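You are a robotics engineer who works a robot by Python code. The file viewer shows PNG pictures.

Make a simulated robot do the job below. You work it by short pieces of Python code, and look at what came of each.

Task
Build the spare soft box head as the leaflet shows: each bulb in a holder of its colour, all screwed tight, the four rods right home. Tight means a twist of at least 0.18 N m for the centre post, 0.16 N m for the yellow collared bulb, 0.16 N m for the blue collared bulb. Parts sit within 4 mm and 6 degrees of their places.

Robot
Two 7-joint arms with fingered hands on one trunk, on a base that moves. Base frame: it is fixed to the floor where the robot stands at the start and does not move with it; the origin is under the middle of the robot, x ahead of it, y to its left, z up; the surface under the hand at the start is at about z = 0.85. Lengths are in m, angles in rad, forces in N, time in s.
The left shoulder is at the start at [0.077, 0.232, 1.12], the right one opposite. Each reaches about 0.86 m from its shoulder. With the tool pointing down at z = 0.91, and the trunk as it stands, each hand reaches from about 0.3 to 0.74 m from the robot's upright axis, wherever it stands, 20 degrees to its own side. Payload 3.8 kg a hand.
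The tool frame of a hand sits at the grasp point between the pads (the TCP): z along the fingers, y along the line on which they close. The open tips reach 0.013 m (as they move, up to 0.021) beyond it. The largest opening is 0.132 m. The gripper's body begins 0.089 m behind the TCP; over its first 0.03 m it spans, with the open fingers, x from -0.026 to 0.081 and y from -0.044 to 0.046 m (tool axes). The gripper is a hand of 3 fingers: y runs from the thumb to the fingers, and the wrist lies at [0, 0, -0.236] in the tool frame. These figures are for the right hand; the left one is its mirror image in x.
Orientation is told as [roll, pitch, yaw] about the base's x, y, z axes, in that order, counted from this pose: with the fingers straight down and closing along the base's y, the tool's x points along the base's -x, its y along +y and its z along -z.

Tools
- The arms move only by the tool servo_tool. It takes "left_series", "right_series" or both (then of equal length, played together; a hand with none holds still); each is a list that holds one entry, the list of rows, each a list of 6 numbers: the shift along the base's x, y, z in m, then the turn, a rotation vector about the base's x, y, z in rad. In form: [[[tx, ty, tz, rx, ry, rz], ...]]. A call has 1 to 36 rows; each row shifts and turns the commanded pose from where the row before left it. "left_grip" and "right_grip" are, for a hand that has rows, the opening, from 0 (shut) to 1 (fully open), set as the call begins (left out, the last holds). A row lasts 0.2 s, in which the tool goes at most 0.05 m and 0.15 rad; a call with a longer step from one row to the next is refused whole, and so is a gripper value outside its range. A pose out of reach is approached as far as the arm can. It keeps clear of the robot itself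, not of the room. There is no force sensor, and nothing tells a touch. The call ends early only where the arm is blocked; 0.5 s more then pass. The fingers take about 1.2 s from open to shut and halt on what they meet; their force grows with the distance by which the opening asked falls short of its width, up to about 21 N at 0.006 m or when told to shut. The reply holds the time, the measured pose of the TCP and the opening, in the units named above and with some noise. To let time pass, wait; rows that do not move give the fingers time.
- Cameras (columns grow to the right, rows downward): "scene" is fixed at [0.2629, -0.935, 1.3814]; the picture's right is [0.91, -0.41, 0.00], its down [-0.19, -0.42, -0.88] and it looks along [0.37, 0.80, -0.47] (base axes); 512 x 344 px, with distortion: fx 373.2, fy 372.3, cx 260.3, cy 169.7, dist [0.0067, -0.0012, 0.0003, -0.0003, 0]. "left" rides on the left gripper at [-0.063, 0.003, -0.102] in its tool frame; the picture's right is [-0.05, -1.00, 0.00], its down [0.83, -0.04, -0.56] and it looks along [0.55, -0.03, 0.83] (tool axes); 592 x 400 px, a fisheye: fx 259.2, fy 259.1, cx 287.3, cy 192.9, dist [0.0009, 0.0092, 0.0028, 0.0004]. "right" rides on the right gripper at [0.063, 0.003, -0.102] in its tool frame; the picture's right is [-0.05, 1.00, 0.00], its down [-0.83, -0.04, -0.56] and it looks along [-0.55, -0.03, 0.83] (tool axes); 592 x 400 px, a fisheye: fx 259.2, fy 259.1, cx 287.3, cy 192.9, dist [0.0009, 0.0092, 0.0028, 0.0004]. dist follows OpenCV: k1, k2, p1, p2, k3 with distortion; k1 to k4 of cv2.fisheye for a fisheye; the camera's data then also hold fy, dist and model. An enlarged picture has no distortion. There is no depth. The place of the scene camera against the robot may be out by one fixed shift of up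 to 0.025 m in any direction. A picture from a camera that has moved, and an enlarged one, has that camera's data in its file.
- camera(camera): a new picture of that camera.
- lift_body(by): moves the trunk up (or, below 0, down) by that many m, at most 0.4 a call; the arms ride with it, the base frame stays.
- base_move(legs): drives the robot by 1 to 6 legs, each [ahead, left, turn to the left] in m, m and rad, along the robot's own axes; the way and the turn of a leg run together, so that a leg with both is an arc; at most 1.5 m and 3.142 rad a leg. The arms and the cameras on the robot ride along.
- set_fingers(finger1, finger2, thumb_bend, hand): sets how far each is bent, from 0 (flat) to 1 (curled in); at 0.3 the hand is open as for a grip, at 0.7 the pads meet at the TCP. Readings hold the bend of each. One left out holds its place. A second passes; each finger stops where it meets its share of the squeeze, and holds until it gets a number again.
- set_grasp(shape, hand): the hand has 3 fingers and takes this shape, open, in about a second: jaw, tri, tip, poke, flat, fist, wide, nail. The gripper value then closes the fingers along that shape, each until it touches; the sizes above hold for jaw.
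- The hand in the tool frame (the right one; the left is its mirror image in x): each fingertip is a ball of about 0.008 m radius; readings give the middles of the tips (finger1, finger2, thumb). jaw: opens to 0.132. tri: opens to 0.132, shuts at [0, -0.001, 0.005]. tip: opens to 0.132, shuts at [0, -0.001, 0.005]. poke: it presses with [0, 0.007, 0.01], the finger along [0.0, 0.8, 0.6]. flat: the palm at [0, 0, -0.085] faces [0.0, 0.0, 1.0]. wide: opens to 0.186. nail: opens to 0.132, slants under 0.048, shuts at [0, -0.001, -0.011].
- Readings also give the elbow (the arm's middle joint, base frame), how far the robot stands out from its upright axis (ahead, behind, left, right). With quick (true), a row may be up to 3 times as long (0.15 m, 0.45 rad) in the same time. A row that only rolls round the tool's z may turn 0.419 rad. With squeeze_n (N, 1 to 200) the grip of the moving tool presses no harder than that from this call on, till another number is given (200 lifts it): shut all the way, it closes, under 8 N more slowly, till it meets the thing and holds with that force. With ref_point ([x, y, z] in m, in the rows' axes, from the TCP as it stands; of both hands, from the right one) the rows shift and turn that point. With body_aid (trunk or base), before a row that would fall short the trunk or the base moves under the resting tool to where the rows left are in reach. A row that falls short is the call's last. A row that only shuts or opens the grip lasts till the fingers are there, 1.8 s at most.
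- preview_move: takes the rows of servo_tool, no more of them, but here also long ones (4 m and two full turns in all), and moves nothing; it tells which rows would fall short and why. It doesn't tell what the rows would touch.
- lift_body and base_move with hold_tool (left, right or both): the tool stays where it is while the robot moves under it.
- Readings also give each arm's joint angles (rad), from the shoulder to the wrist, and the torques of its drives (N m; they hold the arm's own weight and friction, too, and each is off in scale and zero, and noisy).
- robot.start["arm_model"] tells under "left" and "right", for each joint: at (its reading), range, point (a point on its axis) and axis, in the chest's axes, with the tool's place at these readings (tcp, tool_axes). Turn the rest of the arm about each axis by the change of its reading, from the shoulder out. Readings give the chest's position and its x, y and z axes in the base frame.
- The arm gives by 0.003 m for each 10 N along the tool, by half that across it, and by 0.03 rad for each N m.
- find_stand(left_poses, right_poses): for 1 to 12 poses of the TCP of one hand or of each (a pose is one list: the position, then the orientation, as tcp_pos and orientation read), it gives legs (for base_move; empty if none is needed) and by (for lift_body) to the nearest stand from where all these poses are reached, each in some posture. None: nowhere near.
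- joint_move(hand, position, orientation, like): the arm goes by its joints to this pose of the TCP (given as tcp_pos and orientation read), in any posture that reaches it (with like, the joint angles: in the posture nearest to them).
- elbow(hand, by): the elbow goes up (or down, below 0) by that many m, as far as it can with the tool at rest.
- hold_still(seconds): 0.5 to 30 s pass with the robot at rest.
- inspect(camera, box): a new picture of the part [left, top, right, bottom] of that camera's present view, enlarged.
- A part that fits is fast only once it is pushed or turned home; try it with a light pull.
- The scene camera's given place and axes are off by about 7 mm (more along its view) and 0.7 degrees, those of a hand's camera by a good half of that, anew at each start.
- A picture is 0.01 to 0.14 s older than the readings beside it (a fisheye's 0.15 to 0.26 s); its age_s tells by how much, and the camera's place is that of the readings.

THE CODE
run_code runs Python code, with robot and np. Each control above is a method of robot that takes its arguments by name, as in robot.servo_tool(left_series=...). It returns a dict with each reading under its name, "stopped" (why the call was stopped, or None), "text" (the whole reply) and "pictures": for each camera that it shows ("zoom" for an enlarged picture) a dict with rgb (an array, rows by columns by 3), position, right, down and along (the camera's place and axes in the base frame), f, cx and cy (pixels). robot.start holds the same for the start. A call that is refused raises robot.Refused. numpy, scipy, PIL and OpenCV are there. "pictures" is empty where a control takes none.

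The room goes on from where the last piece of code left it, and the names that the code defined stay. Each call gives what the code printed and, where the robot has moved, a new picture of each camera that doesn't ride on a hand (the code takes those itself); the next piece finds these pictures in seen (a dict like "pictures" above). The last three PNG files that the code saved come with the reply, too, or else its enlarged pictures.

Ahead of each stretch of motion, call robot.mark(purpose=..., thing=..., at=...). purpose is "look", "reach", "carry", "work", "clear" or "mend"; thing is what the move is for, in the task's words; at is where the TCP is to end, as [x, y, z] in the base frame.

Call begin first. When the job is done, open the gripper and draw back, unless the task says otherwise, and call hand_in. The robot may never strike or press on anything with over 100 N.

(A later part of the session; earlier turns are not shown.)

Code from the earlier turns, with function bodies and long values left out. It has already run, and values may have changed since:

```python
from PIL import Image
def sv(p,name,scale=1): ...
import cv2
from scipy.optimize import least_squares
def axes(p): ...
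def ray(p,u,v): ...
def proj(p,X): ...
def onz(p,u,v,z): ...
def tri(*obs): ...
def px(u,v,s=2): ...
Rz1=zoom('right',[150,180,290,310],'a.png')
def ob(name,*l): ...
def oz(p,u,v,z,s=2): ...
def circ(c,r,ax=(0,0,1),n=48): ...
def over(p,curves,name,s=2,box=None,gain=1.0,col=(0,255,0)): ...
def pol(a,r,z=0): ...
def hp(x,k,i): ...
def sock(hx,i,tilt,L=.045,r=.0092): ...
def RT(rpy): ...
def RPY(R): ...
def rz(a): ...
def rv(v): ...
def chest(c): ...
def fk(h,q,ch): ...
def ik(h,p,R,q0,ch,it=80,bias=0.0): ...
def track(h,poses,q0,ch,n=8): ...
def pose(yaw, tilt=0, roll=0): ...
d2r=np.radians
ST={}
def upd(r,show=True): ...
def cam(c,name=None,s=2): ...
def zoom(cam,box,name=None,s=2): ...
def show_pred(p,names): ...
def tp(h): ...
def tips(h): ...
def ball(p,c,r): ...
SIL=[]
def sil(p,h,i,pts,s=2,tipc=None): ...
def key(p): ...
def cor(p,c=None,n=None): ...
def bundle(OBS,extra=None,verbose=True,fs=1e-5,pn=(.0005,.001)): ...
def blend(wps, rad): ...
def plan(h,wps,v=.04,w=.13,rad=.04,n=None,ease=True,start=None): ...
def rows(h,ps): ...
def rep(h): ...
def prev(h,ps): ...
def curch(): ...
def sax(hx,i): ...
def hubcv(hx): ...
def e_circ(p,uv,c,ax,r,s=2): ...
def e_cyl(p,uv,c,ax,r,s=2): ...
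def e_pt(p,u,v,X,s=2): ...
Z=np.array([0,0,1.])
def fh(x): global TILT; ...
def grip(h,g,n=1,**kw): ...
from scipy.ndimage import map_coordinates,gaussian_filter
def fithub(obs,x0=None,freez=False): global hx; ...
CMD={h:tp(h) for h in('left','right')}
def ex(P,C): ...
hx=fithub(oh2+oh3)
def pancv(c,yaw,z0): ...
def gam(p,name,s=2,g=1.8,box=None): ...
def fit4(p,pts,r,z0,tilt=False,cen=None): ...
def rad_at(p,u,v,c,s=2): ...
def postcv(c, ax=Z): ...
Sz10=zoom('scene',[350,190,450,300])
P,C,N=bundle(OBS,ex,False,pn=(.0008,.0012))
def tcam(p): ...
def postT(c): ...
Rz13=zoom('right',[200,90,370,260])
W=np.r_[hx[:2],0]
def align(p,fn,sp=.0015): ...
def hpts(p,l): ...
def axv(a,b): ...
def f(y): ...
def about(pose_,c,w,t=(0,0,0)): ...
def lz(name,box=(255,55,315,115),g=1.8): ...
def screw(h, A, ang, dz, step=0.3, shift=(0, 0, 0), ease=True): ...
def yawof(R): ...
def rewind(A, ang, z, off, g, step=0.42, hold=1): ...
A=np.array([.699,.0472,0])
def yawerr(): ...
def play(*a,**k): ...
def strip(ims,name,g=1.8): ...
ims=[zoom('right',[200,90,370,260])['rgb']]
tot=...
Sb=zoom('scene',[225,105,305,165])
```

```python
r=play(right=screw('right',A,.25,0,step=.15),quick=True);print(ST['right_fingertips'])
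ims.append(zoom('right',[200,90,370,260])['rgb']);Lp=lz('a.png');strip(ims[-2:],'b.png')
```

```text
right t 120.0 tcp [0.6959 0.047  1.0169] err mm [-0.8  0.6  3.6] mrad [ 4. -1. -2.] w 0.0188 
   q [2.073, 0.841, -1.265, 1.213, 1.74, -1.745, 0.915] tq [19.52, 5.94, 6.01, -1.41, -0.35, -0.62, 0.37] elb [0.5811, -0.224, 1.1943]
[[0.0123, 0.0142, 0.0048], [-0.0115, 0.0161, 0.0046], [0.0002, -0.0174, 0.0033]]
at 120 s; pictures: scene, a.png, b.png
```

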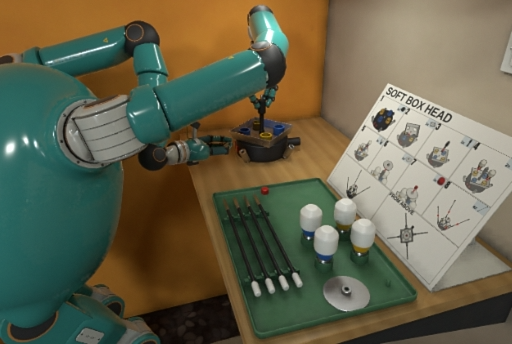

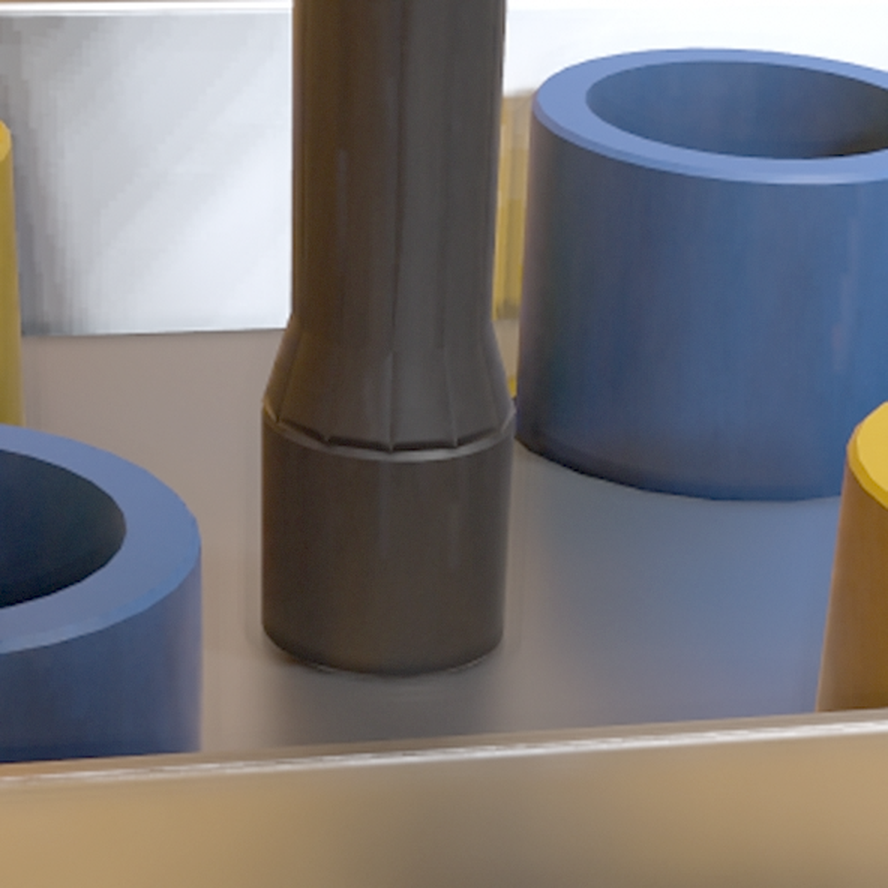

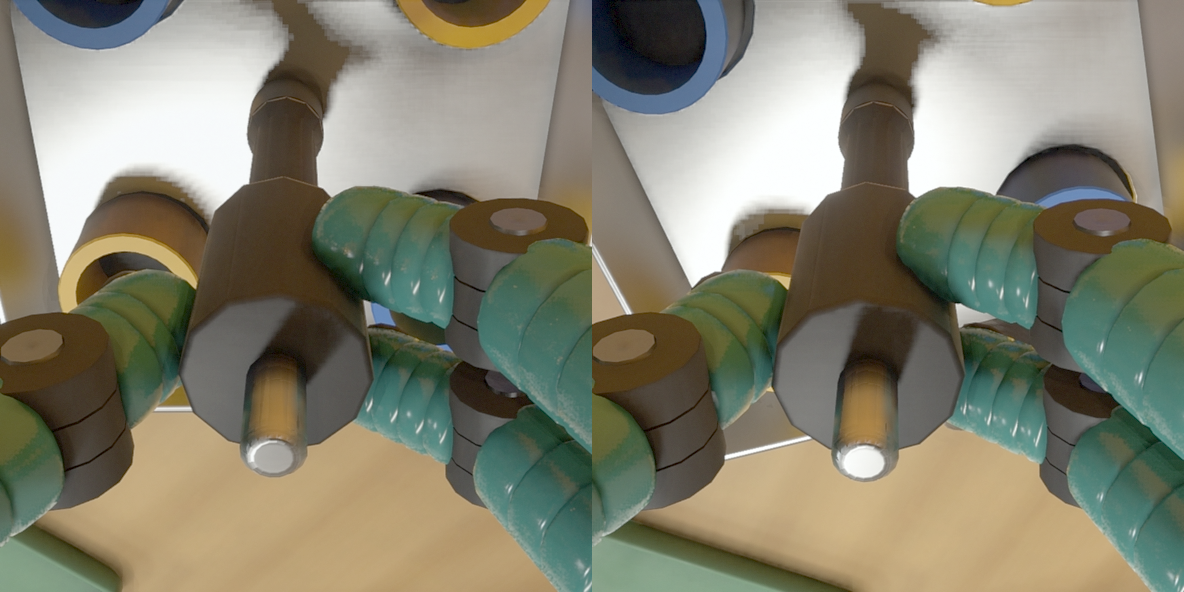

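```python
T_,R_=SIL[0][6],SIL[0][7]
for n in('fD','tD','tP'):print(n,R_.T@(P[n]-T_))
def onx(p,u,v,x,s=2):
    o,d=ray(cor(tcam(p)),*px(u,v,s));return o+d*(x-o[0])/d[0]
print('26: fD',onx(Rz13,1042,438,.0225),'tD',onx(Rz13,40,685,.012))
T_,R_=SIL[-1][6],SIL[-1][7]
def onxw(p,u,v,x,s):
    o,d=ray(cor(p),*px(u,v,s));o=R_.T@(o-T_);d=R_.T@d;return o+d*(x-o[0])/d[0]
print('36: fD',onxw(Sz10,521,236,.0225,3),'fP',onxw(Sz10,516,72,.024,3),'tD',onxw(Sz10,1078,242,.012,3),'tP',onxw(Sz10,1212,103,.0135,3))
print('knuckle r',np.linalg.norm(onxw(Sz10,474,236,.0215,3)-onxw(Sz10,569,236,.0215,3))/2,np.linalg.norm(onxw(Sz10,462,72,.023,3)-onxw(Sz10,569,72,.023,3))/2,np.linalg.norm(onxw(Sz10,1021,242,.011,3)-onxw(Sz10,1136,242,.011,3))/2,np.linalg.norm(onxw(Sz10,1143,103,.0125,3)-onxw(Sz10,1276,103,.0125,3))/2)
Bz=zoom('scene',[290,190,385,275],'a.png',3)
for n in('b1','b2','y1','y2'):print(n,P[n])
```

```text
fD [ 0.0197  0.0708 -0.0167]
tD [ 0.0095 -0.0708 -0.0166]
tP [ 0.0109 -0.0573 -0.0478]
26: fD [ 0.0225  0.031  -0.0156] tD [ 0.012  -0.0274 -0.019 ]
36: fD [ 0.0225  0.0491 -0.0144] fP [ 0.024   0.0546 -0.0482] tD [ 0.012  -0.0421 -0.018 ] tP [ 0.0135 -0.0563 -0.0488]
knuckle r 0.007827099211378237 0.00857919482124414 0.009012401787068759 0.0100276202570198
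b1 [ 0.5948 -0.4815  0.9473]
b2 [ 0.6048 -0.4072  0.9472]
y1 [ 0.6721 -0.4921  0.9469]
y2 [ 0.6838 -0.4189  0.9472]
at 120 s; pictures: a.png
```

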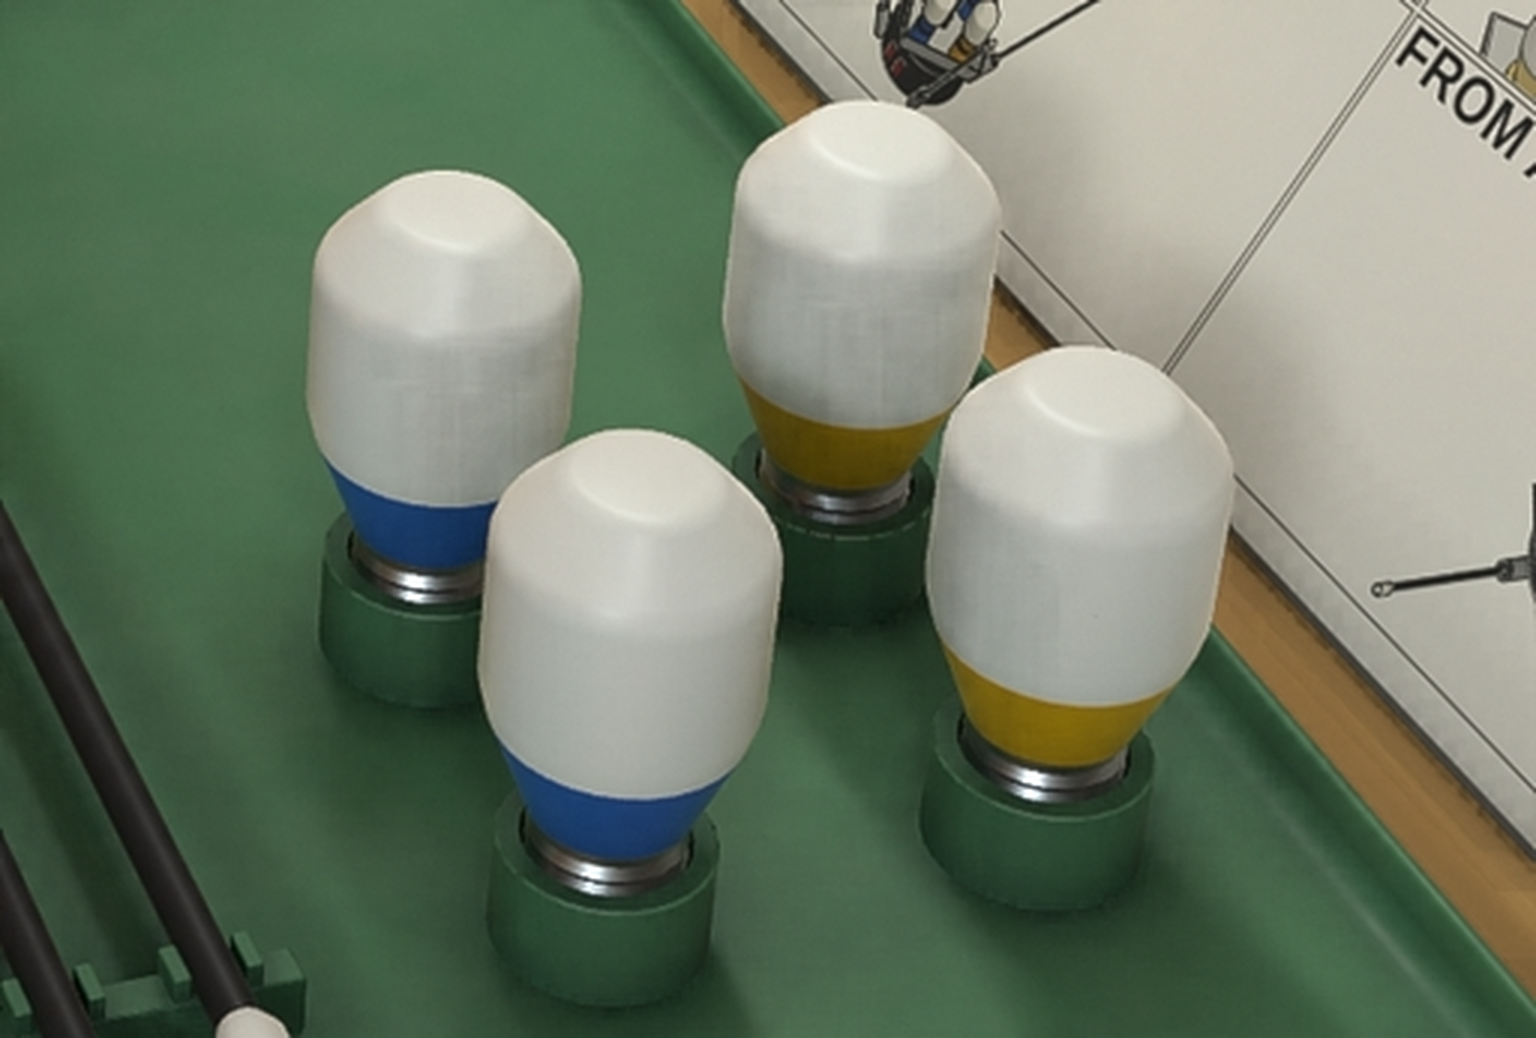

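```python
for nm,l in {'y1':[(1050,392),(1160,395),(948,425),(1232,465),(938,500),(1225,540),(927,585),(1215,610),(944,645),(1176,686),(985,730),(1128,750),(972,750),(1120,765),(922,810),(1150,830)],'b1':[(492,505),(782,555),(479,660),(768,690),(500,741),(731,775)],'b2':[(316,255),(581,280),(307,390),(571,420)],'y2':[(739,180),(1001,215),(724,310),(986,345)]}.items():
    print(nm,[rad_at(Bz,u,v,P[nm],3) for u,v in l])
def handpts(yf,yt):
    # spheres (x,y,z,r) of the right hand in the tool frame, tips at +yf and -yt
    S=[]
    def seg(a,b,r0,r1,n=6):
        for s in np.linspace(0,1,n):S.append(np.r_[np.array(a)*(1-s)+np.array(b)*s,r0*(1-s)+r1*s])
    for x,sg,y,k in((.012,1,yf,0),(-.012,1,yf,0),(0,-1,yt,.0012)):
        D=np.interp(y,[0,.018,.036,.074,.09],[.017,.0315,.046,.071,.083]);Dz=np.interp(y,[0,.018,.036,.074,.09],[-.010,-.0135,-.0155,-.0167,-.024])
        Pp=np.interp(y,[0,.018,.036,.074,.09],[.04,.048,.0555,.0575,.066]);Pz=np.interp(y,[0,.018,.036,.074,.09],[-.036,-.043,-.0485,-.048,-.053])
        seg([x,sg*y,.005],[x,sg*D,Dz],.0075+k,.008+k);seg([x,sg*D,Dz],[x,sg*Pp,Pz],.0088+k,.009+k);seg([x,sg*Pp,Pz],[x,sg*.033,-.095],.0095+k,.0105+k)
        for e in(-.003,.003):S.append([x+e,sg*D,Dz,.009+k]);S.append([x+e,sg*Pp,Pz,.0098+k])
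    for z in np.linspace(-.112,-.15,3):
        for y in(-.02,0,.02):S.append([0,y,z,.029])
    seg([0,0,-.16],[0,0,-.236],.036,.045,4);seg([.03,0,-.125],[.075,.003,-.118],.012,.024,4);seg([-.034,0,-.115],[-.034,0,-.14],.016,.016,2)
    return np.array(S)
def d_rev(X,c,prof):
    r=np.hypot(X[:,0]-c[0],X[:,1]-c[1]);Q=np.c_[r,X[:,2]-c[2]];pr=np.array(prof);best=np.full(len(X),9.)
    for a,b in zip(pr,pr[1:]):
        t=np.clip((Q-a)@(b-a)/((b-a)@(b-a)),0,1);best=np.minimum(best,np.linalg.norm(Q-a-t[:,None]*(b-a),axis=1))
    ins=(Q[:,1]>pr[0,1])&(Q[:,1]<pr[-1,1])&(r<np.interp(Q[:,1],pr[:,1]+np.arange(len(pr))*1e-9,pr[:,0]))
    return np.where(ins,-best,best)
PROF_POST=[(0,0),(.009,0),(.009,.02),(.007,.022),(.007,.07),(.0129,.076),(.0129,.115),(.004,.115),(.004,.130),(0,.130)]
PROF_BULB=[(0,0),(.013,0),(.013,.022),(.018,.035),(.0225,.054),(.0225,.081),(.0095,.0925),(0,.0925)]
def clear(p,R,S,obst):
    X=S[:,:3]@R.T+p;return [float((d_rev(X,c,pr)-S[:,3]).min()) for c,pr in obst]
for zt in(.993,1.0):
  for i,ob_ in((3,[]),(2,[1,3])):
    H=hp(hx,'H',i);obst=[(np.r_[W[:2],.9122],PROF_POST)]+[(np.r_[hp(hx,'H',j)[:2],.913],PROF_BULB) for j in ob_];base=hx[2]+i*np.pi/2+np.pi
    print('holder',i,'tcp z',zt)
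    for rel in(-60,-55,-50,-45,-40,-20,0,20,40,50,55,60,65,70):
        R=pose(base+d2r(rel));print(' ',rel,np.round(np.array(clear(np.r_[H[:2],zt]-R[:,1]*.0013,R,handpts(.032,.033),obst))*1e3,1).tolist(),end='')
    print()
```

```text
y1 [(6.6, 0.9449), (-9.8, 0.9482), (21.3, 0.9355), (-22.1, 0.938), (21.2, 0.9206), (-23.0, 0.9235), (21.1, 0.9034), (-23.3, 0.9097), (17.2, 0.8918), (-19.5, 0.893), (8.8, 0.8758), (-13.8, 0.8779), (10.4, 0.8712), (-13.0, 0.8744), (17.0, 0.8567), (-19.3, 0.8626)]
b1 [(21.5, 0.9387), (-22.8, 0.9362), (21.6, 0.9082), (-23.0, 0.9099), (17.3, 0.8922), (-18.9, 0.8918)]
b2 [(20.8, 0.9363), (-23.4, 0.9359), (21.0, 0.9083), (-23.8, 0.9071)]
y2 [(22.8, 0.9349), (-21.3, 0.9352), (23.0, 0.9075), (-21.9, 0.9081)]
holder 3 tcp z 0.993
  -60 [-8.1]  -55 [-5.1]  -50 [-1.7]  -45 [2.0]  -40 [5.8]  -20 [20.9]  0 [32.3]  20 [32.0]  40 [17.1]  50 [9.3]  55 [5.3]  60 [1.4]  65 [-2.4]  70 [-6.0]
holder 2 tcp z 0.993
  -60 [-8.1, 9.0, 33.8]  -55 [-5.1, 9.7, 36.6]  -50 [-1.7, 10.3, 39.5]  -45 [2.0, 11.3, 42.3]  -40 [5.8, 10.3, 45.2]  -20 [20.9, 9.0, 37.8]  0 [32.3, 15.0, 23.2]  20 [32.0, 27.3, 11.6]  40 [17.1, 39.5, 6.9]  50 [9.3, 45.2, 6.9]  55 [5.3, 47.9, 7.5]  60 [1.4, 45.0, 8.4]  65 [-2.4, 41.5, 9.7]  70 [-6.0, 37.8, 11.6]
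holder 3 tcp z 1.0
  -60 [-8.1]  -55 [-5.1]  -50 [-1.7]  -45 [2.0]  -40 [5.8]  -20 [20.9]  0 [32.3]  20 [32.0]  40 [17.1]  50 [9.3]  55 [5.3]  60 [1.4]  65 [-2.4]  70 [-6.0]
holder 2 tcp z 1.0
  -60 [-8.1, 12.6, 33.8]  -55 [-5.1, 13.2, 36.6]  -50 [-1.7, 14.3, 39.5]  -45 [2.0, 15.7, 42.3]  -40 [5.8, 14.3, 45.2]  -20 [20.9, 12.8, 39.1]  0 [32.3, 18.5, 26.7]  20 [32.0, 28.3, 15.9]  40 [17.1, 39.5, 10.2]  50 [9.3, 45.2, 10.2]  55 [5.3, 47.9, 10.9]  60 [1.4, 45.0, 12.1]  65 [-2.4, 42.1, 13.8]  70 [-6.0, 39.1, 15.9]
at 120 s; pictures: none, as the robot has not moved
```

```python
OFFB=.0013
PROF_BULB=[(0,0),(.0125,0),(.0125,.022),(.0183,.036),(.0223,.053),(.0223,.080),(.0095,.091),(0,.091)]
def bulbcv(c,a=Z): return [circ(np.array(c)+a*h,r,a) for r,h in PROF_BULB[1:-1]]
p0,R_=CMD['right']
robot.mark(purpose='clear',thing='centre post',at=(p0+[0,0,.06]).tolist())
B=np.r_[P['y2'][:2]+[-.0005,0],.934];Rb=pose(d2r(-53));Tb=B-Rb[:,1]*OFFB
ps=[CMD['right']]+plan('right',[(p0+[0,0,.075],R_),([.69,-.2,1.06],Rb),(Tb+[0,0,.08],Rb),(Tb+[0,0,.035],Rb)],v=.048,rad=[.025,.08,.035]);prev('right',ps)
r=play(right=ps[:4],right_grip=.33,show=False) if False else None
robot.mark(purpose='reach',thing='yellow collared bulb',at=Tb.tolist())
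r=play(right=ps,right_grip=.33)
Rb1=zoom('right',[200,90,370,260]);over(Rb1,bulbcv(np.r_[B[:2],.856]),'a.png',1.5,gain=1.2)
```

```text
every row is in reach
right fingertips at the last pose, as now bent (base frame): [[0.686, -0.401, 0.967], [0.702, -0.419, 0.967], [0.668, -0.429, 0.969]]
right t 124.5 tcp [ 0.6827 -0.4184  0.972 ] err mm [0.4 1.3 3. ] mrad [-2. -0. -6.] w 0.0615 
   q [1.686, 2.035, -1.326, 1.723, 1.885, -1.52, -0.124] tq [6.1, 5.18, 5.73, -0.96, -0.02, 0.01, 0.11] elb [0.4084, -0.5399, 1.2171]
at 125 s; pictures: scene, a.png
```

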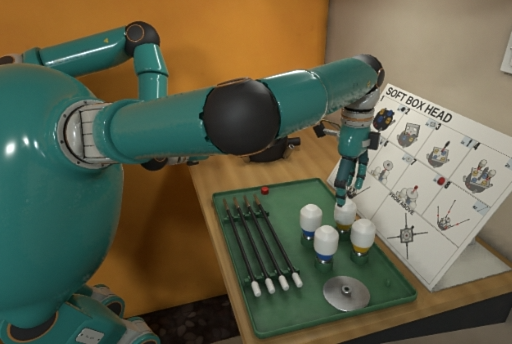

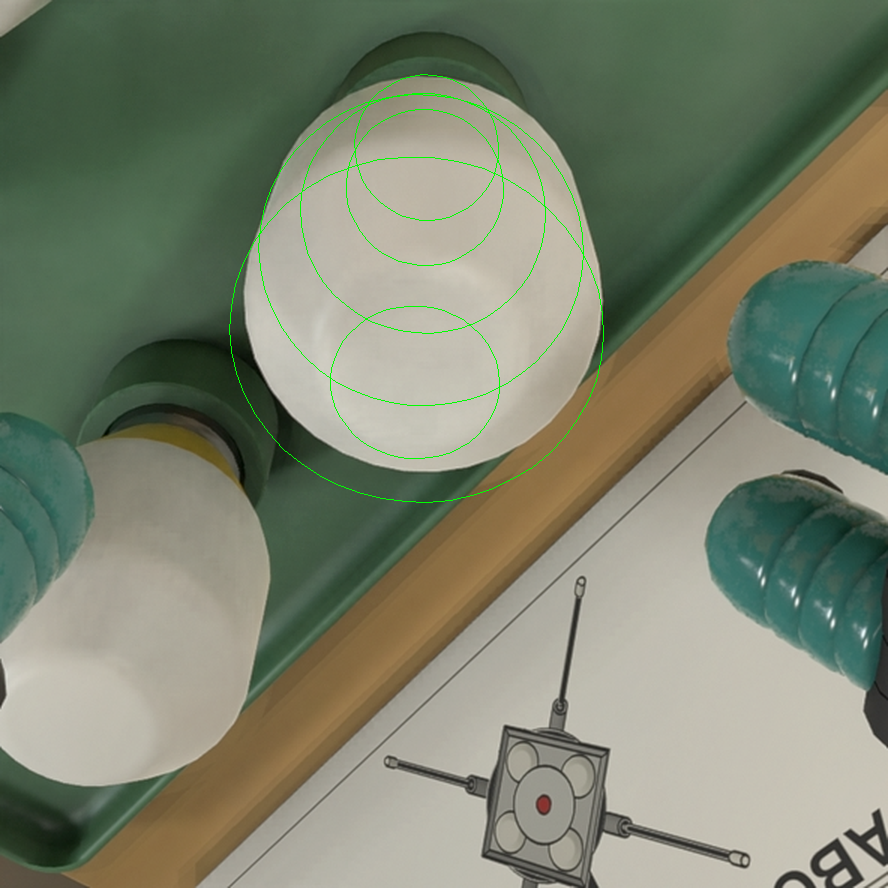

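```python
from scipy.spatial import ConvexHull
def hull(q,c,a,prof):
    X=np.vstack([circ(c+a*h,r,a,40)[:-1] for r,h in prof]);uv=proj(q,X);H=ConvexHull(uv);return uv[H.vertices],H.equations,X[H.vertices]
def snap(p,uv,n,w,inside=None,thr=4):
    im=p.setdefault('_g',gaussian_filter(255*(np.asarray(p['rgb'])/255.)**(1/1.5),(.8,.8,0)));t=np.arange(-w,w+.01,.25);out=[]
    for x,nn in zip(uv,n):
        Q=x+np.outer(t,nn)
        if Q.min()<1 or Q[:,0].max()>im.shape[1]-2 or Q[:,1].max()>im.shape[0]-2:continue
        v=np.stack([map_coordinates(im[...,k],[Q[:,1],Q[:,0]],order=1) for k in range(3)],1);g=np.linalg.norm(v[4:]-v[:-4],axis=1)
        i=np.argmax(g*(1-.3*(t[2:-2]/w)**2))
        if g[i]<thr or i in(0,len(g)-1):continue
        if inside is not None and not inside(v[max(i-8,0)],v[min(i+12,len(t)-1)]):continue
        out.append(Q[i+2])
    return np.array(out).reshape(-1,2)
def teal(c): return c[1]>c[0]*1.18 and c[2]>c[0]*1.1
def white(ci,co): return ci.min()>.72*ci.max() and ci.max()>75
def sil_edges(p,c,a,prof,wmm,inside=white,n=90):
    q=cor(p);V,eq,X=hull(q,c,a,prof);V2=np.vstack([V,V[:1]]);s=np.r_[0,np.cumsum(np.linalg.norm(np.diff(V2,axis=0),axis=1))];ss=np.linspace(0,s[-1],n,endpoint=False)
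    uv=np.c_[np.interp(ss,s,V2[:,0]),np.interp(ss,s,V2[:,1])];k=np.argmax(uv@eq[:,:2].T+eq[:,2],1);sc=q['f']/((c+a*prof[-1][1]*.7-q['position'])@q['along'])
    return snap(p,uv,eq[k,:2],max(wmm*1e-3*sc,2),inside),sc
def sil_res(p,E,sc,c,a,prof):
    V,eq,_=hull(cor(p),c,a,prof);return (E@eq[:,:2].T+eq[:,2]).max(1)/sc*1e3
def fit_rev(pics,y0,mk,prior,ws=(4,2,1),name=None,inside=white):
    y=np.array(y0,float)
    for w in ws:
        Es=[sil_edges(p,*mk(y),w,inside) for p in pics]
        f=lambda y:np.concatenate([sil_res(p,E,sc,*mk(y))/.3 for p,(E,sc) in zip(pics,Es) if len(E)]+[prior(y)])
        s=least_squares(f,y,x_scale=1e-3,loss='cauchy',f_scale=1+w/2);y=s.x
    print('fit',y,[(len(E),round(float(np.median(np.abs(sil_res(p,E,sc,*mk(y))))),2)) for p,(E,sc) in zip(pics,Es) if len(E)])
    if name:
        ims=[]
        for p,(E,sc) in zip(pics,Es):
            a=(255*(np.asarray(p['rgb'])/255.)**(1/1.5)).astype('uint8').copy();V=hull(cor(p),*mk(y))[0];cv2.polylines(a,[np.round(V*8).astype(np.int32)],True,(0,255,0),1,cv2.LINE_AA,3)
            for e in E:a[int(round(e[1])),int(round(e[0]))]=(255,0,255)
            ims.append(cv2.resize(a,(int(a.shape[1]*592/a.shape[0]),592)))
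        Image.fromarray(np.hstack(ims)).save(name)
    return y
Bz2=zoom('scene',[325,190,385,270])
def mkp(y): return y[:3],axv(*y[3:5]),[(.0183,.036),(y[5],y[6]),(y[5],y[7]),(y[8],y[9]),(y[10],.091)]
y0=np.r_[B[:2],.856,0,0,.0223,.053,.078,.019,.084,.010]
for nm,pics in(('y2',[Rb1,Bz]),('y1',[Bz,Rb1,Rz1])):
    y0[:2]=P[nm][:2]
    y=fit_rev(pics,y0,mkp,lambda y:np.r_[(y[2]-.856)/.0005,y[3:5]/.015,(y[5:]-y0[5:])/.003],name=nm+'.png')
```

```text
fit [ 0.6833 -0.4179  0.8551  0.0012 -0.0007  0.0224  0.0482  0.0738  0.0172  0.0834  0.0127] [(90, 0.07), (53, 0.22)]
fit [ 0.6731 -0.4918  0.855  -0.0111 -0.0144  0.0226  0.053   0.0774  0.0215  0.0815  0.0137] [(66, 0.1), (33, 0.37), (65, 0.15)]
at 125 s; pictures: y2.png
```

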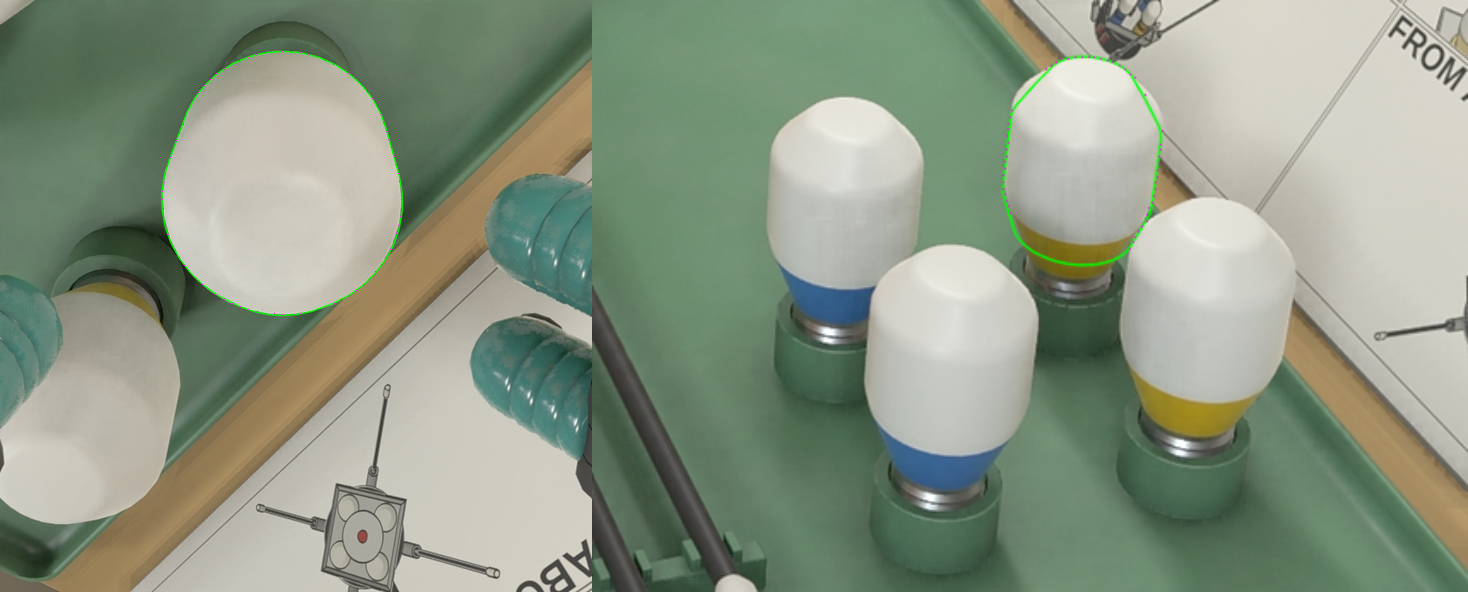

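```python
PB=[(.0183,.036),(.0224,.051),(.0224,.076),(.019,.083),(.012,.091)]
def fit_tool(p,z0,x0=(0,OFFB),name=None,sig=(.001,.01),ws=(4,2,1)):
    # bulb in the tool frame; y = foot centre and lean
    y=fit_rev([tcam(p)],[x0[0],x0[1],z0,0,0],lambda y:(y[:3],-axv(*y[3:5]),PB),lambda y:np.r_[(y[2]-z0)/sig[0],y[3:5]/sig[1]],name=name,ws=ws)
    a=-axv(*y[3:5]);g=y[:3]+a*(.005-y[2])/a[2];print('bulb axis at the tips (tool, mm)',g*1e3);return y,g
y,g=fit_tool(Rb1,.972-.856)
Tb=CMD['right'][0]+Rb@(np.r_[g[:2],0]-[0,OFFB,0]);Tb[2]=.9285
r=play(right=plan('right',[(Tb,Rb)],v=.02),right_grip=.3)
Rb2=zoom('right',[190,90,380,280]);y,g=fit_tool(Rb2,ST['right_tcp_pos'][2]-.856,name='a.png')
```

```text
fit [0.0011 0.002  0.1189 0.0067 0.0025] [(90, 0.06)]
bulb axis at the tips (tool, mm) [0.3637 1.7375 5.    ]
right t 125.6 tcp [ 0.6813 -0.4178  0.9329] err mm [-1.1  1.4  4.4] mrad [-2. -0. -6.] w 0.0555 
   q [1.669, 2.047, -1.389, 1.765, 1.874, -1.417, -0.117] tq [5.59, 5.42, 5.68, -0.88, -0.03, 0.04, 0.07] elb [0.4105, -0.5382, 1.2062]
fit [-0.0002  0.0021  0.0794 -0.002   0.0009] [(90, 0.1)]
bulb axis at the tips (tool, mm) [-0.0265  2.0124  5.    ]
at 126 s; pictures: scene, a.png
```

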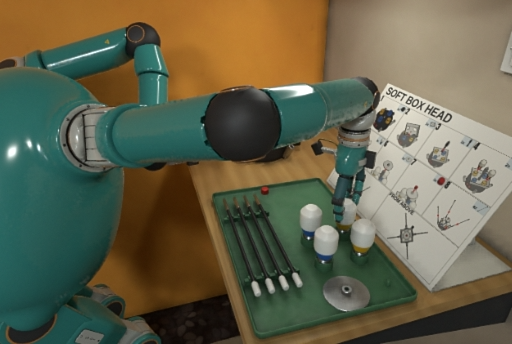

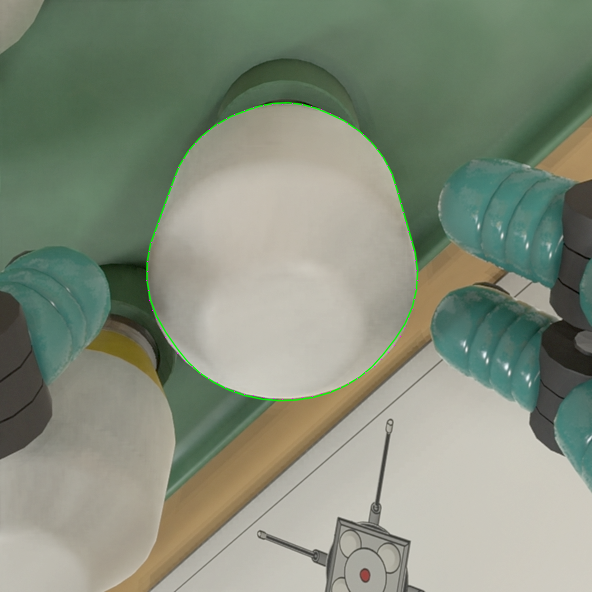

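```python
CMD['right']=(CMD['right'][0]+[-.0003,.0007,.0033],CMD['right'][1])
p0=CMD['right'][0];Tb=p0+[0,0,-.0035]+Rb[:,1]*.0006
r=play(right=plan('right',[(Tb,Rb)],v=.01),show=False)
r=grip('right',0,squeeze_n=7);print(ST['right_fingertips']);zg=ST['right_tcp_pos'][2]-.856
def hold_yaw(i,rel): return hx[2]+i*np.pi/2+(np.pi if i in(2,3) else -np.pi)+d2r(rel)
H=hp(hx,'H',1);Rh=pose(hold_yaw(1,54));Th=H+[0,0,zg+.006]-Rh[:,1]*OFFB
wp=[(Tb+[0,0,.05],Rb),([.76,-.12,1.06],Rh),(W+[.075,.045,1.06],Rh),(Th+[0,0,.025],Rh),(Th,Rh)]
ps=plan('right',wp,v=.045,rad=[.025,.08,.04,.015]);prev('right',ps)
OB=[(np.r_[W[:2],.9122],PROF_POST)]
def bulbS(zg): return np.array([[0,OFFB,zg-h,r] for r,h in[(.0125,.0125),(.018,.036),(.0224,.053),(.0224,.07)]])
print([round(min(clear(p,R,np.vstack([handpts(.028,.03),bulbS(zg)]),OB))*1e3) for p,R in ps],[round(p[2]-zg,3) for p,R in ps])
```

```text
right t 128.1 tcp [ 0.6832 -0.4177  0.9283] err mm [0.6 0.4 0. ] mrad [-3. -2. -6.] w 0.0383 
   q [1.662, 2.042, -1.395, 1.763, 1.871, -1.405, -0.115] tq [5.02, 4.36, 5.26, -1.02, -0.02, 0.11, 0.11] elb [0.4138, -0.5403, 1.2049]
[[0.0118, 0.0274, 0.0041], [-0.012, 0.0278, 0.0053], [0.0001, -0.0277, 0.004]]
right hand would fall short: row 14 (row 14: the arm is stretched; short by 0.011 m and 0.0 rad; another posture of the arm reaches the last pose; with body_aid the robot looks for a place from which the rows are in reach)
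right fingertips at the last pose, as now bent (base frame): [[0.719, 0.128, 1.009], [0.736, 0.111, 1.009], [0.687, 0.082, 1.01]]
[373, 364, 328, 293, 259, 228, 199, 171, 140, 111, 78, 51, 39, 34, 15, 12, 6] [np.float64(0.875), np.float64(0.908), np.float64(0.92), np.float64(0.931), np.float64(0.942), np.float64(0.953), np.float64(0.964), np.float64(0.974), np.float64(0.981), np.float64(0.986), np.float64(0.988), np.float64(0.988), np.float64(0.988), np.float64(0.986), np.float64(0.974), np.float64(0.957), np.float64(0.942)]
at 128 s; pictures: scene
```

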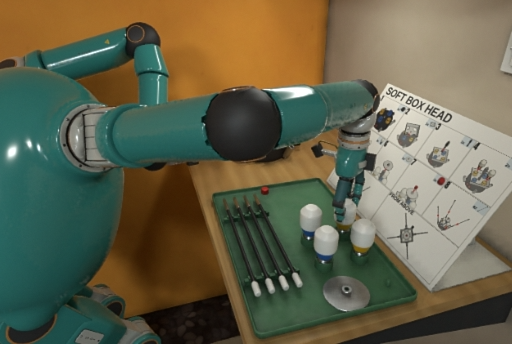

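```python
wp=[(Tb+[0,0,.05],Rb),([.655,-.12,1.06],Rh),(W+[-.06,.035,1.064],Rh),(Th+[0,0,.045],Rh),(Th,Rh)]
ps=plan('right',wp,v=.045,rad=[.025,.08,.04,.015]);prev('right',ps)
print([round(min(clear(p,R,np.vstack([handpts(.028,.03),bulbS(zg)]),OB))*1e3) for p,R in ps],[round(float(p[2]-zg),3) for p,R in ps])
```

```text
every row is in reach
right fingertips at the last pose, as now bent (base frame): [[0.719, 0.128, 1.009], [0.736, 0.111, 1.009], [0.687, 0.082, 1.01]]
[373, 364, 329, 295, 263, 225, 187, 152, 115, 81, 51, 29, 24, 22, 19, 12, 6] [0.875, 0.909, 0.921, 0.932, 0.943, 0.955, 0.966, 0.976, 0.983, 0.988, 0.989, 0.99, 0.991, 0.99, 0.986, 0.958, 0.942]
at 128 s; pictures: scene
```

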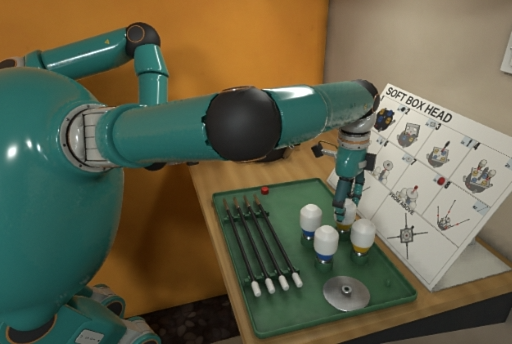

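```python
robot.mark(purpose='carry',thing='yellow collared bulb',at=(Th-[0,0,.022]).tolist())
r=play(right=ps,right_grip=0,squeeze_n=14);print(ST['right_fingertips'])
Lb=zoom('left',[190,0,300,110],'a.png');Sb=zoom('scene',[225,90,305,150],'b.png');Rb3=zoom('right',[190,90,380,280]);y,g=fit_tool(Rb3,zg,name='c.png',sig=(.002,.03))
```

```text
right t 132.0 tcp [0.7087 0.1009 1.0147] err mm [ 0.8  0.4 -0. ] mrad [ 4.  3. -9.] w 0.0377 
   q [2.121, 0.641, -1.283, 0.915, 1.705, -1.752, 0.426] tq [19.41, 4.9, 4.58, 0.17, 0.03, 0.01, 0.07] elb [0.5675, -0.1605, 1.1919]
[[0.0118, 0.0274, 0.0041], [-0.0118, 0.0268, 0.0051], [0.0003, -0.0274, 0.0035]]
fit [ 0.0004  0.0022  0.0698 -0.01    0.0012] [(51, 0.16)]
bulb axis at the tips (tool, mm) [1.0871 2.1319 5.    ]
at 132 s; pictures: scene, a.png, b.png, c.png
```

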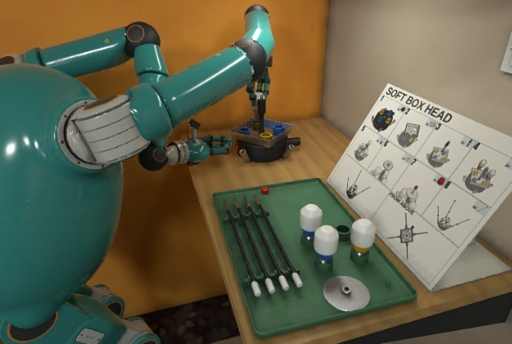

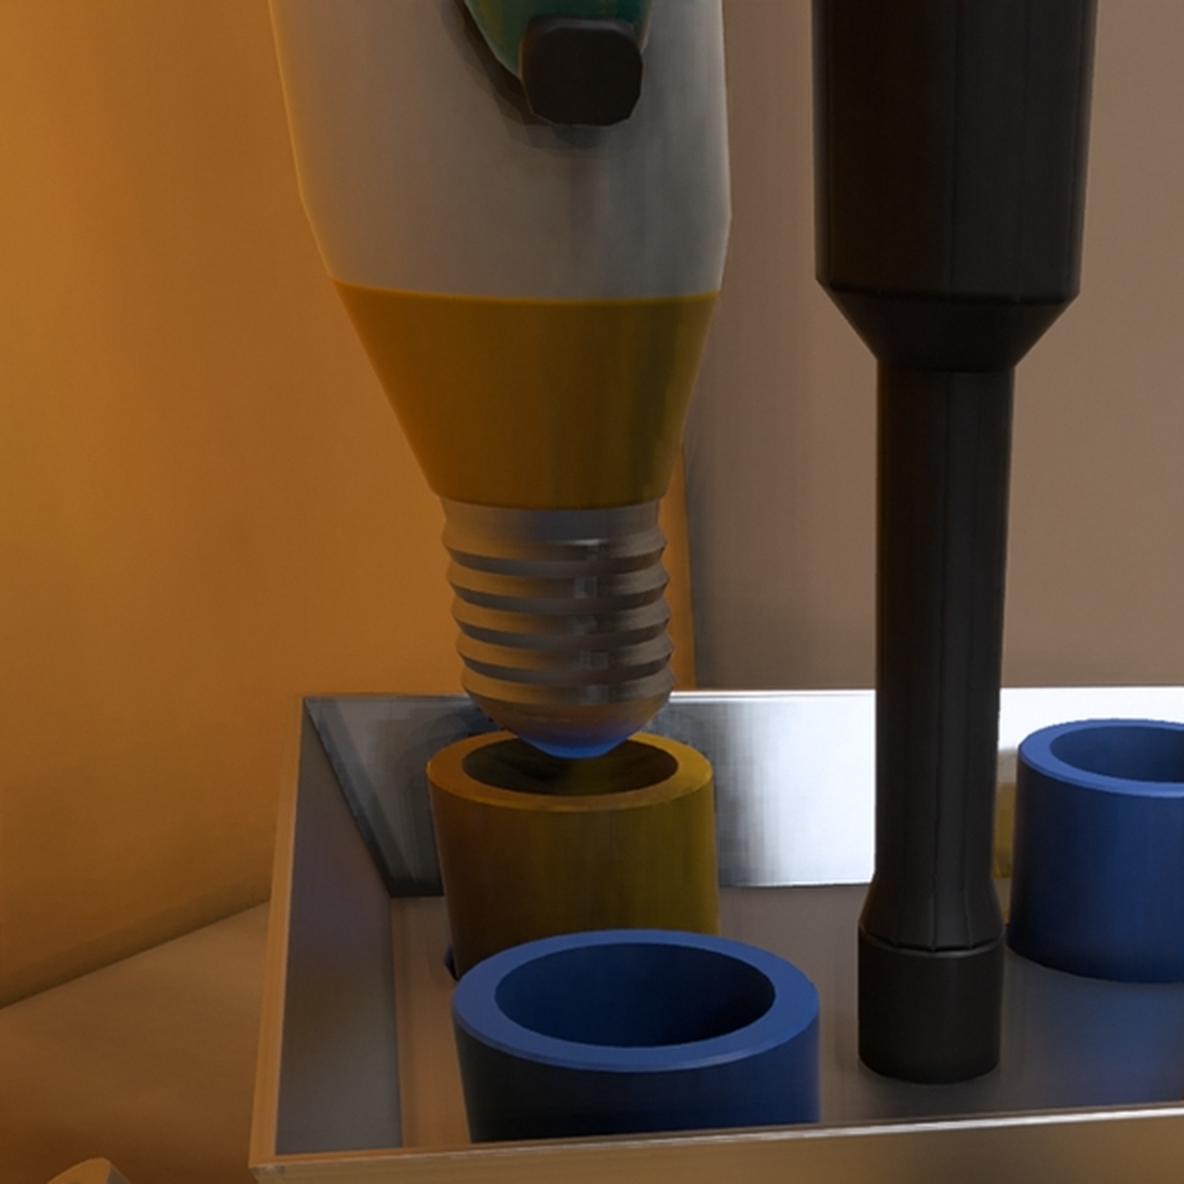

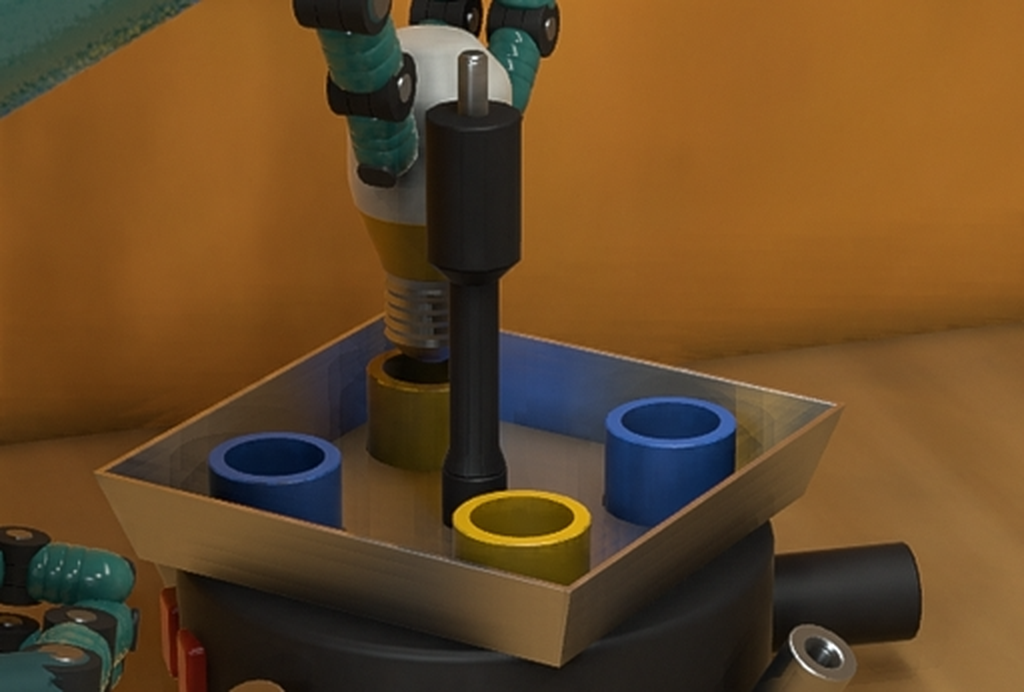

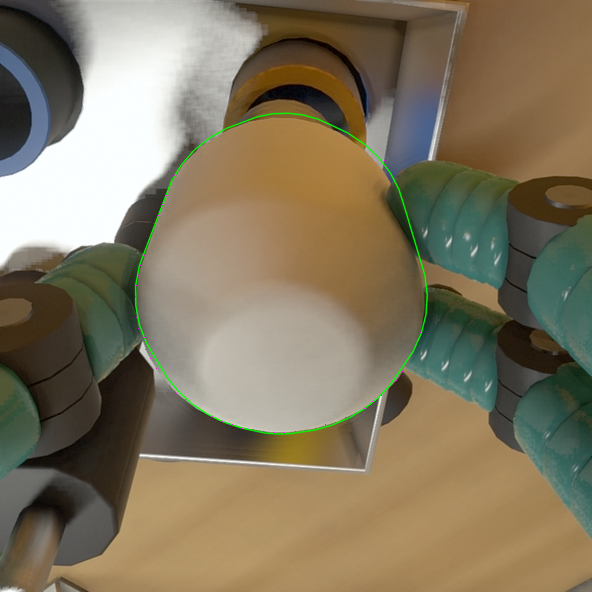

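```python
p0,R_=CMD['right'];p1=p0+R_[:,1]*.0012+[0,0,-.004]
r=play(right=plan('right',[(p1,R_),(p0+R_[:,1]*.0012+[0,0,-.014],R_)],v=.006,rad=.002))
def down(dz,n,lim=1.0):
    t0=np.array(ST['right_joint torques'])
    for k in range(n):
        p0,R_=CMD['right'];play(right=[(p0+[0,0,-dz],R_)],show=False);t=np.array(ST['right_joint torques'])-t0;e=(tp('right')[0]-CMD['right'][0])*1e3
        print('z',round(CMD['right'][0][2],4),'err',np.round(e,1),'dtq',np.round(t,2))
        if t[0]<-lim*1.3:break
down(.003,4)
Lb=zoom('left',[190,0,300,110]);gam(Lb,'a.png',1.5,1.4)
```

```text
right t 133.0 tcp [0.7091 0.1013 0.9992] err mm [ 0.4 -0.  -1.5] mrad [ 4.  3. -9.] w 0.0374 
   q [2.098, 0.635, -1.283, 0.922, 1.693, -1.731, 0.429] tq [18.96, 4.62, 4.53, 0.18, -0.01, 0.14, 0.05] elb [0.5714, -0.1619, 1.1835]
z 0.9977 err [-0.2  0.1 -0.9] dtq [ 0.23  0.14  0.03 -0.25 -0.02  0.05  0.01]
z 0.9947 err [-0.9 -0.9  1.3] dtq [-0.94 -0.46  0.06 -0.03 -0.09  0.2   0.03]
z 0.9917 err [-0.7 -0.7  3.9] dtq [-3.47 -1.77 -1.31 -0.62 -0.28  0.45 -0.04]
at 135 s; pictures: scene, a.png
```

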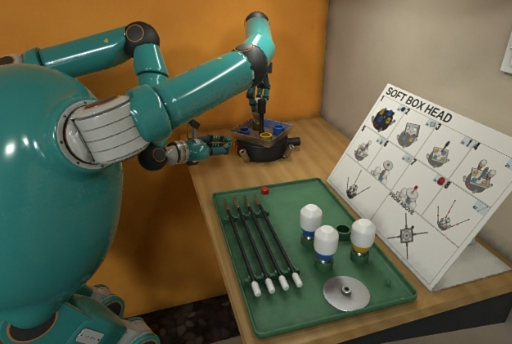

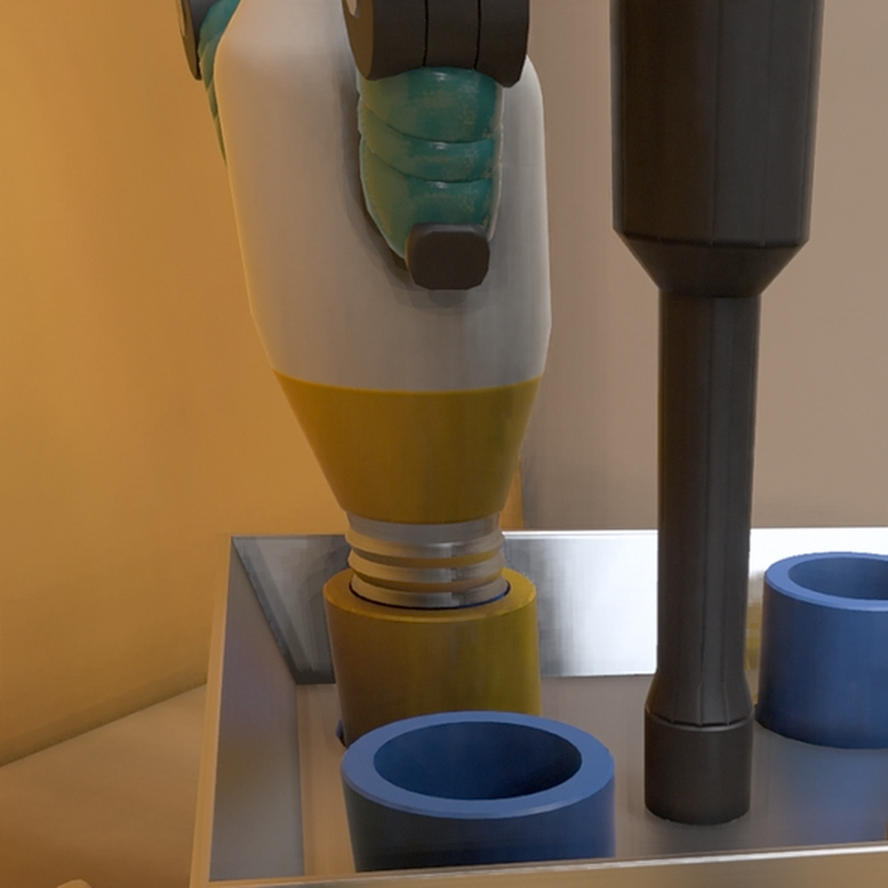

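```python
def lbox(X,hw=30):
    p=cam('left');u,v=proj(cor(p),X)[0];return [max(u-hw,0),max(v-hw,0),u+hw,max(v-hw,0)+2*hw]
def neck(i):
    p=zoom('left',lbox(hp(hx,'H',i)+[0,0,.006],24));return p
n0=neck(1)
p0,R_=CMD['right'];A=p0+R_@[0,.0018,0];STK=d2r(94)
robot.mark(purpose='work',thing='yellow collared bulb',at=(p0-[0,0,.005]).tolist())
r=play(right=screw('right',A,STK,.0005,step=.35),quick=True);print(ST['right_fingertips'])
n1=neck(1);strip([n0['rgb'],n1['rgb']],'a.png',1.4);Rb3=cam('right','b.png',1.3)
```

```text
right t 136.1 tcp [0.7096 0.1034 0.9939] err mm [ 0.7 -0.6  1.7] mrad [-3. -3. -3.] w 0.0385 
   q [2.142, 0.641, -1.358, 0.923, 1.745, -1.703, 2.066] tq [17.78, 2.32, 4.14, 0.06, 0.48, 0.54, 0.13] elb [0.5676, -0.1586, 1.1843]
[[0.012, 0.0269, 0.0047], [-0.0117, 0.027, 0.0056], [-0.0003, -0.0276, 0.0035]]
at 136 s; pictures: scene, a.png, b.png
```

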